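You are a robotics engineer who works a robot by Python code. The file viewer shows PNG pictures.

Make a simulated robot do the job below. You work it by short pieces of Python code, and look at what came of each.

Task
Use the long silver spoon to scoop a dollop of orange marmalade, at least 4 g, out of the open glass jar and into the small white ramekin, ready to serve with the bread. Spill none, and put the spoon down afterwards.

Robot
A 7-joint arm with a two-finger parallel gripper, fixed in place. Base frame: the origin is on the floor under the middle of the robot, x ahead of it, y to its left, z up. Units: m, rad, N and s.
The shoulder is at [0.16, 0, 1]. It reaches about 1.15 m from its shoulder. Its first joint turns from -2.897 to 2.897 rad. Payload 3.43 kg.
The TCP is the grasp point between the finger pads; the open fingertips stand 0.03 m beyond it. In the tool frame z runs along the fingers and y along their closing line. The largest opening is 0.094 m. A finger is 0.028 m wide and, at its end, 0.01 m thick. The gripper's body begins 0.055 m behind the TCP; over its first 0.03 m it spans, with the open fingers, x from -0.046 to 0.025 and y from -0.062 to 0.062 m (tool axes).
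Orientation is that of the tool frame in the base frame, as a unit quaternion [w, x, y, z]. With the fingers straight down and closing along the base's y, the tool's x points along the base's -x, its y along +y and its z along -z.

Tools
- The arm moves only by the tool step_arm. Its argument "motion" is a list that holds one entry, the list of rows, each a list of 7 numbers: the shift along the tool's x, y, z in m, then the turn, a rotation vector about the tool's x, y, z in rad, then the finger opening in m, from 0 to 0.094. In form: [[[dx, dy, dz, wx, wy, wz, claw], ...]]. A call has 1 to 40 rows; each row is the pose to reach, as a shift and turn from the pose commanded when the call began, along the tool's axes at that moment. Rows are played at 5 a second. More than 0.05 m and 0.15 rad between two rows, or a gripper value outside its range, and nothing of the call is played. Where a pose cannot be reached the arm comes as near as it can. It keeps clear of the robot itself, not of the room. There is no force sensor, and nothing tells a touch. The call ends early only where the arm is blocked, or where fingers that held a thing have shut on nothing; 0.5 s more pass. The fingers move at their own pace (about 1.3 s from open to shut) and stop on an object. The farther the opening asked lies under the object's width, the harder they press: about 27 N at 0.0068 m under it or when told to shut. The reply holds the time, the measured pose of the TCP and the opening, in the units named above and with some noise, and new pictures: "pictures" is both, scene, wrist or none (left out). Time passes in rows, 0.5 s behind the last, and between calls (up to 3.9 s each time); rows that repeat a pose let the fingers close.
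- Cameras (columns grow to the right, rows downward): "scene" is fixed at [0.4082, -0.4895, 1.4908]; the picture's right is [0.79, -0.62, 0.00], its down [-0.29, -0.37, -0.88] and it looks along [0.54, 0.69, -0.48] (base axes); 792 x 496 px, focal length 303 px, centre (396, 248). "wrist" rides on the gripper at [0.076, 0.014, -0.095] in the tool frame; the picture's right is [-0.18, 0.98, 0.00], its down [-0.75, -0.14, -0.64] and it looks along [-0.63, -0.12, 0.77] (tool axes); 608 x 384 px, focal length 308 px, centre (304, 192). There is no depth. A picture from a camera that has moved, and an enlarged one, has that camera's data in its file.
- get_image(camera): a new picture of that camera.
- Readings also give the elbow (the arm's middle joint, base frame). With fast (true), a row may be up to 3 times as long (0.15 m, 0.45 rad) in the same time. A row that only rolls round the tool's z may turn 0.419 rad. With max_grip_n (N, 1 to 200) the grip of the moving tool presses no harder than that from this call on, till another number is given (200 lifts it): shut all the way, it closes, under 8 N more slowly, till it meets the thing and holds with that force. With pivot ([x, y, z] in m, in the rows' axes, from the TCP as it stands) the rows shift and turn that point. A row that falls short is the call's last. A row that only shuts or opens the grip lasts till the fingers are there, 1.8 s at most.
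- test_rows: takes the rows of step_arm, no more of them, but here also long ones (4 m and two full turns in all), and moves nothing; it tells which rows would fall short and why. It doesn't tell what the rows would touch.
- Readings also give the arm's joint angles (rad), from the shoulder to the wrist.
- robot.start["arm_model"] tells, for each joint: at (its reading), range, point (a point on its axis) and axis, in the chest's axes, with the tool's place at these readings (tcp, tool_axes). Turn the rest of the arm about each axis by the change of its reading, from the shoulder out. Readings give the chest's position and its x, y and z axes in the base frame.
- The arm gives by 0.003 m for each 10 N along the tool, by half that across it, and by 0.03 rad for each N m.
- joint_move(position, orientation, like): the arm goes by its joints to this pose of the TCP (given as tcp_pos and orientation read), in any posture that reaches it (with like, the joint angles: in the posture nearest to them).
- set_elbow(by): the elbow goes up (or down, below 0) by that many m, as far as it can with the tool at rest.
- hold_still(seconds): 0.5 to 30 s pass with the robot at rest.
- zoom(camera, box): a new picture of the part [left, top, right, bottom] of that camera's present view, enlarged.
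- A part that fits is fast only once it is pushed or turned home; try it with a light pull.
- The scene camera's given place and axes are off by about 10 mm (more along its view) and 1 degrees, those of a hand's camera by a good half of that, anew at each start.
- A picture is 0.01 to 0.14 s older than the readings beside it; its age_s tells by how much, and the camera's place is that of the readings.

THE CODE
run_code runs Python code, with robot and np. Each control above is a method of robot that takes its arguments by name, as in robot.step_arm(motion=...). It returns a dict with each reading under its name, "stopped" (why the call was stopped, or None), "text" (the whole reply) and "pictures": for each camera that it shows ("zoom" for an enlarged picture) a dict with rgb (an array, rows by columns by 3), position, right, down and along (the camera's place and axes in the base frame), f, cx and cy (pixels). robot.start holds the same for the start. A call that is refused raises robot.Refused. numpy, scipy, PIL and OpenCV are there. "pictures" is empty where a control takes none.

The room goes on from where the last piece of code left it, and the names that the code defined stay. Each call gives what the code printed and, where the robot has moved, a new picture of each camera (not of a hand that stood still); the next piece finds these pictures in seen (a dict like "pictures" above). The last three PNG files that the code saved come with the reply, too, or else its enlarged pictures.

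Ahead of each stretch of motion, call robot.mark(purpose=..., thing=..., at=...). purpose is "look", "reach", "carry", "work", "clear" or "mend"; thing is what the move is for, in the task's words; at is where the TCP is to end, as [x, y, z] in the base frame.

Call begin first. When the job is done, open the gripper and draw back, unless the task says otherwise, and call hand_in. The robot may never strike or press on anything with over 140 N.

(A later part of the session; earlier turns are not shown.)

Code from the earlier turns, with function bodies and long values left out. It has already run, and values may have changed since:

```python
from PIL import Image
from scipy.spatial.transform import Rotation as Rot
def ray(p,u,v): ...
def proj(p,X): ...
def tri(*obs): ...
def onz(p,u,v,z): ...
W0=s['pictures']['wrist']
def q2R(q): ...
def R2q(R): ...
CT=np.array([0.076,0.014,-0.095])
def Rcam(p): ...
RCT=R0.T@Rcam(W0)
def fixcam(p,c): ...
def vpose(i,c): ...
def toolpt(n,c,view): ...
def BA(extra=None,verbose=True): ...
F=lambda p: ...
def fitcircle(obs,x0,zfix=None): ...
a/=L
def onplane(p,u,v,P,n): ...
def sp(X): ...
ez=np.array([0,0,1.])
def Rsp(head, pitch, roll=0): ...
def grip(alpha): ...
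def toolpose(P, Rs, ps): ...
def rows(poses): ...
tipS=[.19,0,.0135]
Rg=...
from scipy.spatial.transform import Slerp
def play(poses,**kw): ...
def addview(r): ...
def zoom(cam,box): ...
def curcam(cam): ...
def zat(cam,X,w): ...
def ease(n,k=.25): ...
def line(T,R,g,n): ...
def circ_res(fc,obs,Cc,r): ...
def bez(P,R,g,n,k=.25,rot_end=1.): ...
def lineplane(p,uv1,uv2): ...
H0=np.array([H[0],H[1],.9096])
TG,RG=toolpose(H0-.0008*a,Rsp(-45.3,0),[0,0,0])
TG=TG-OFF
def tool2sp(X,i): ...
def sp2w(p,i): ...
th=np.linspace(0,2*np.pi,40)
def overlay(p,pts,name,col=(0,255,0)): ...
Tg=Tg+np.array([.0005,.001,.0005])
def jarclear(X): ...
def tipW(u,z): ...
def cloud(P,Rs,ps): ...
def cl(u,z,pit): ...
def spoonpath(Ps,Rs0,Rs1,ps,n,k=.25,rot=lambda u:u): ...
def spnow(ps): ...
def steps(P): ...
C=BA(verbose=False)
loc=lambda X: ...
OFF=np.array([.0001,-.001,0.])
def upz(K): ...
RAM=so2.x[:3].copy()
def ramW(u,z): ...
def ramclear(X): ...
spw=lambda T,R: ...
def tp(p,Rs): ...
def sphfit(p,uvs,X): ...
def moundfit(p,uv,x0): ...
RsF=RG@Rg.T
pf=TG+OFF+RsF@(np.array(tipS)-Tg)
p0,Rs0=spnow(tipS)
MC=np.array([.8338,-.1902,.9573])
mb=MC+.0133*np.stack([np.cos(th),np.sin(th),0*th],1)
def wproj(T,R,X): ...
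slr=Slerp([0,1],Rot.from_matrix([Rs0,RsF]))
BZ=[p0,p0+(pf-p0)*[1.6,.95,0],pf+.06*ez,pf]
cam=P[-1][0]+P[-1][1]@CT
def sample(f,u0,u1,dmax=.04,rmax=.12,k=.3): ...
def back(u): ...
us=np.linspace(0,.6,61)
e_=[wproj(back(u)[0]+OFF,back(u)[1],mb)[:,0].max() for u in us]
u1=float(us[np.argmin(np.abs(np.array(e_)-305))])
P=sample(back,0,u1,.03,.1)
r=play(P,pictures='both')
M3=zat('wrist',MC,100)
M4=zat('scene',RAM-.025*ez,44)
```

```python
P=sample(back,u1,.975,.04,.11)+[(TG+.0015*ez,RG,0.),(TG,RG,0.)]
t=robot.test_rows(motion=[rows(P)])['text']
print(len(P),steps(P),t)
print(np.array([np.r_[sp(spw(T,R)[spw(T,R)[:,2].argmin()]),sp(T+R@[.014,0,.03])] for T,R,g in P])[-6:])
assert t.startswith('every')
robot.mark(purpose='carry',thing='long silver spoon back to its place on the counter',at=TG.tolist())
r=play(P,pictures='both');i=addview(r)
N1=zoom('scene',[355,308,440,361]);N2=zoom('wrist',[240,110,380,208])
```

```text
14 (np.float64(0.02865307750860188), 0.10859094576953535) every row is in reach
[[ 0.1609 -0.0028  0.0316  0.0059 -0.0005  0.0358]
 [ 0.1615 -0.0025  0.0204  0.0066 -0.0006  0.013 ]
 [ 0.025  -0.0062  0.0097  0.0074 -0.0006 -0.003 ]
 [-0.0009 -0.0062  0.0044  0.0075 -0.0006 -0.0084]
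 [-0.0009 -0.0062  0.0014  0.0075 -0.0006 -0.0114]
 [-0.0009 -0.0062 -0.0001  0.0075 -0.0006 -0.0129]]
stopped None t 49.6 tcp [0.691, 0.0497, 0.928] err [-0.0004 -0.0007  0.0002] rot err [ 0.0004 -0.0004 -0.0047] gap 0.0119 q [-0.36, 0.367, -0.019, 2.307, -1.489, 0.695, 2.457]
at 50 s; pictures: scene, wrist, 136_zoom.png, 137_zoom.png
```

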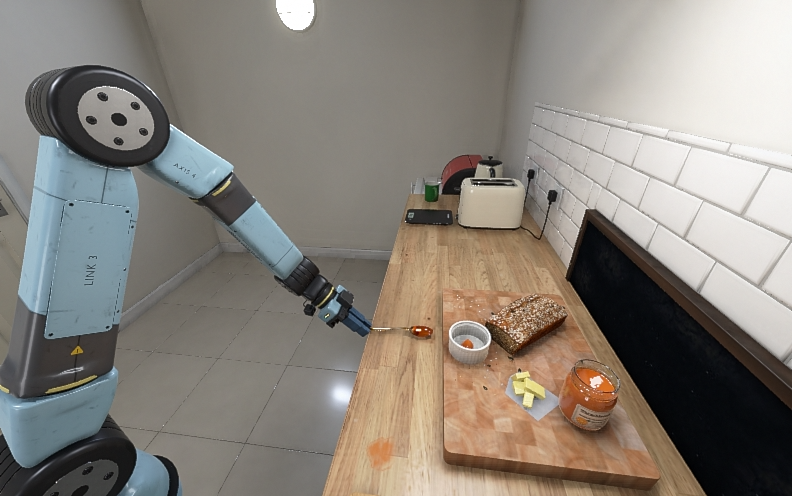

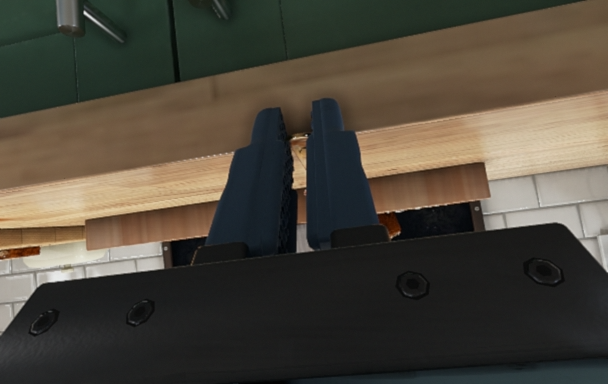

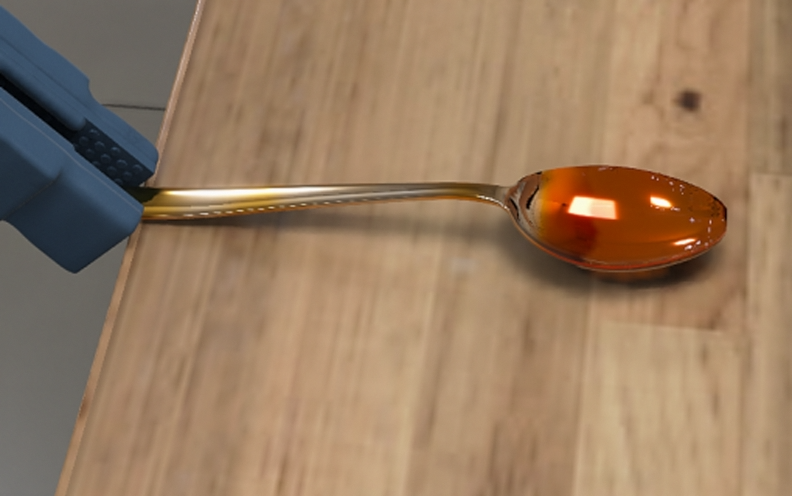

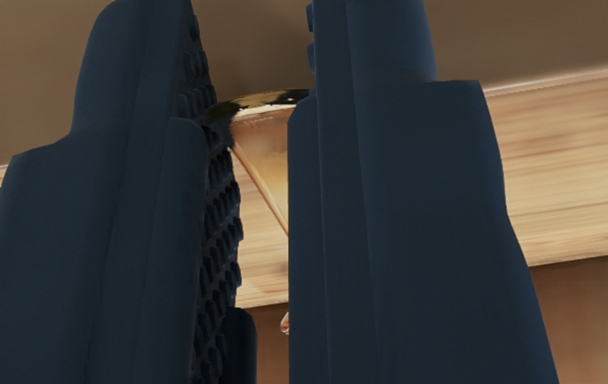

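```python
Te=TG-.07*a+.13*ez
robot.mark(purpose='clear',thing='long silver spoon',at=Te.tolist())
P=[(TG,RG,.04)]+[(TG+(Te-TG)*u,RG,float(min(.094,.04+.07*u))) for u in ease(7,.35)]
r=play(P,pictures='both');i=addview(r)
N3=zoom('scene',[355,308,440,361]);N4=zoom('scene',[400,290,660,453]);N5=zat('wrist',H0+.16*a,110)
```

```text
stopped None t 51.9 tcp [0.6414, 0.1, 1.0575] err [-0.0007 -0.0002 -0.0003] rot err [ 0.001  -0.0046  0.0007] gap 0.094 q [-0.421, 0.099, 0.077, 2.271, -1.105, 0.874, 2.084]
at 52 s; pictures: scene, wrist, 140_zoom.png, 141_zoom.png, 142_zoom.png
```

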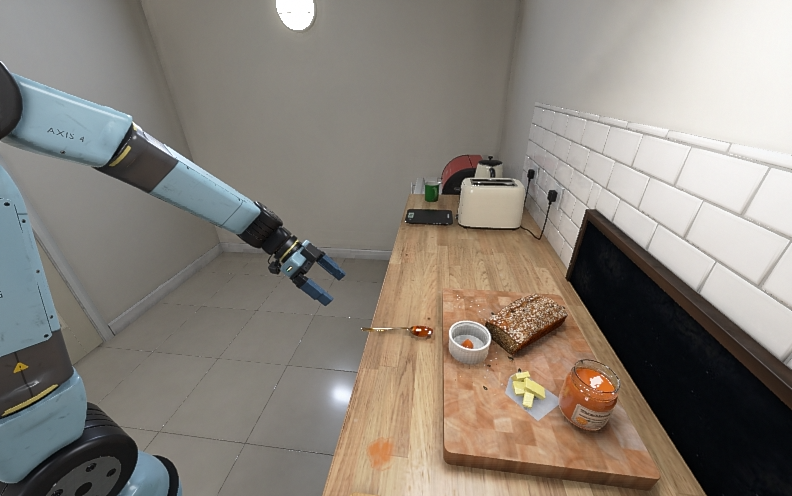

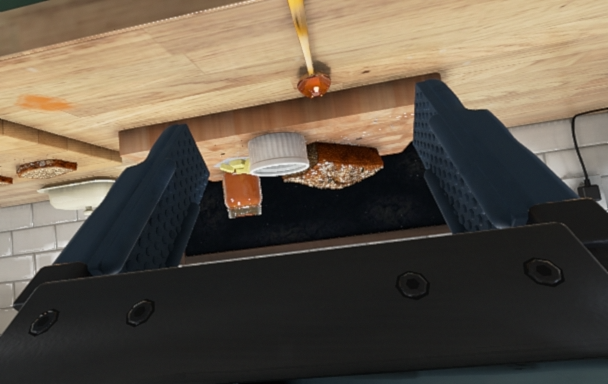

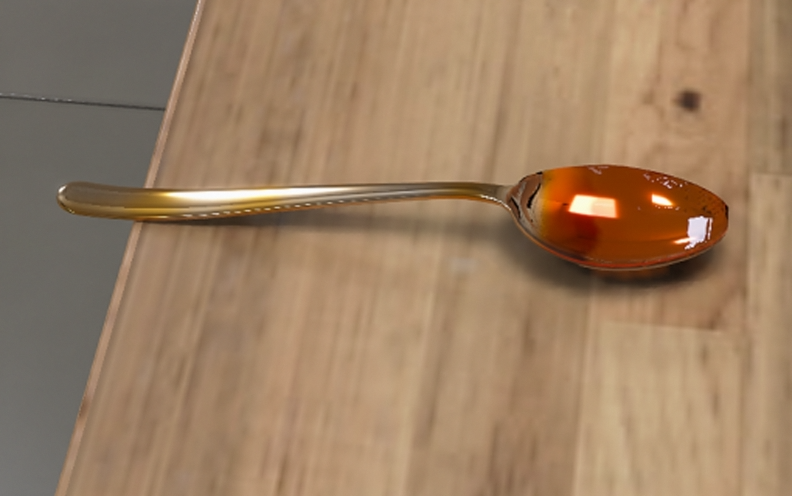

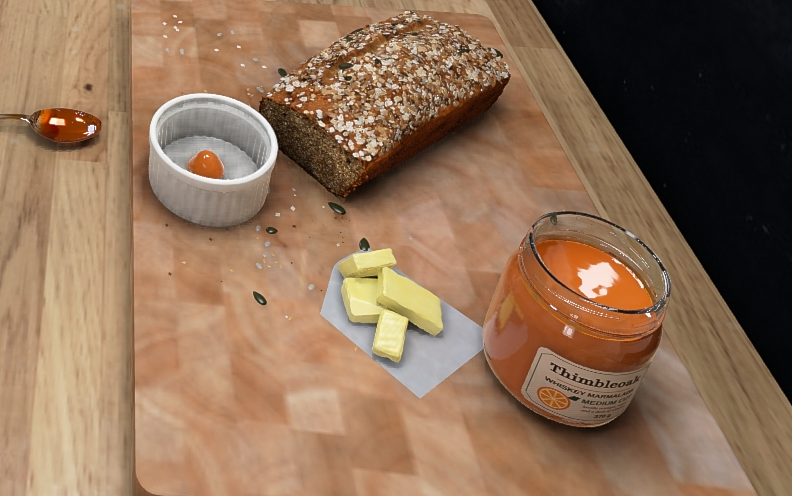

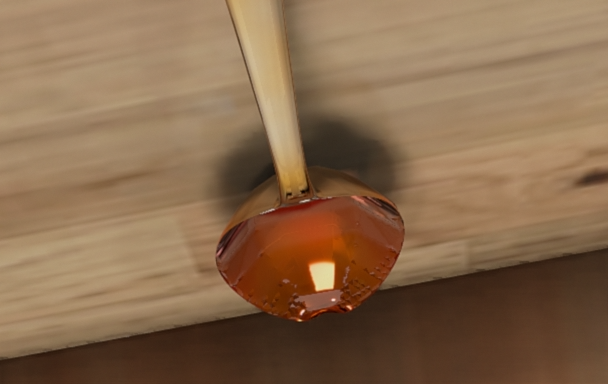

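Request:
hand_in()

```text
Handed in.
```

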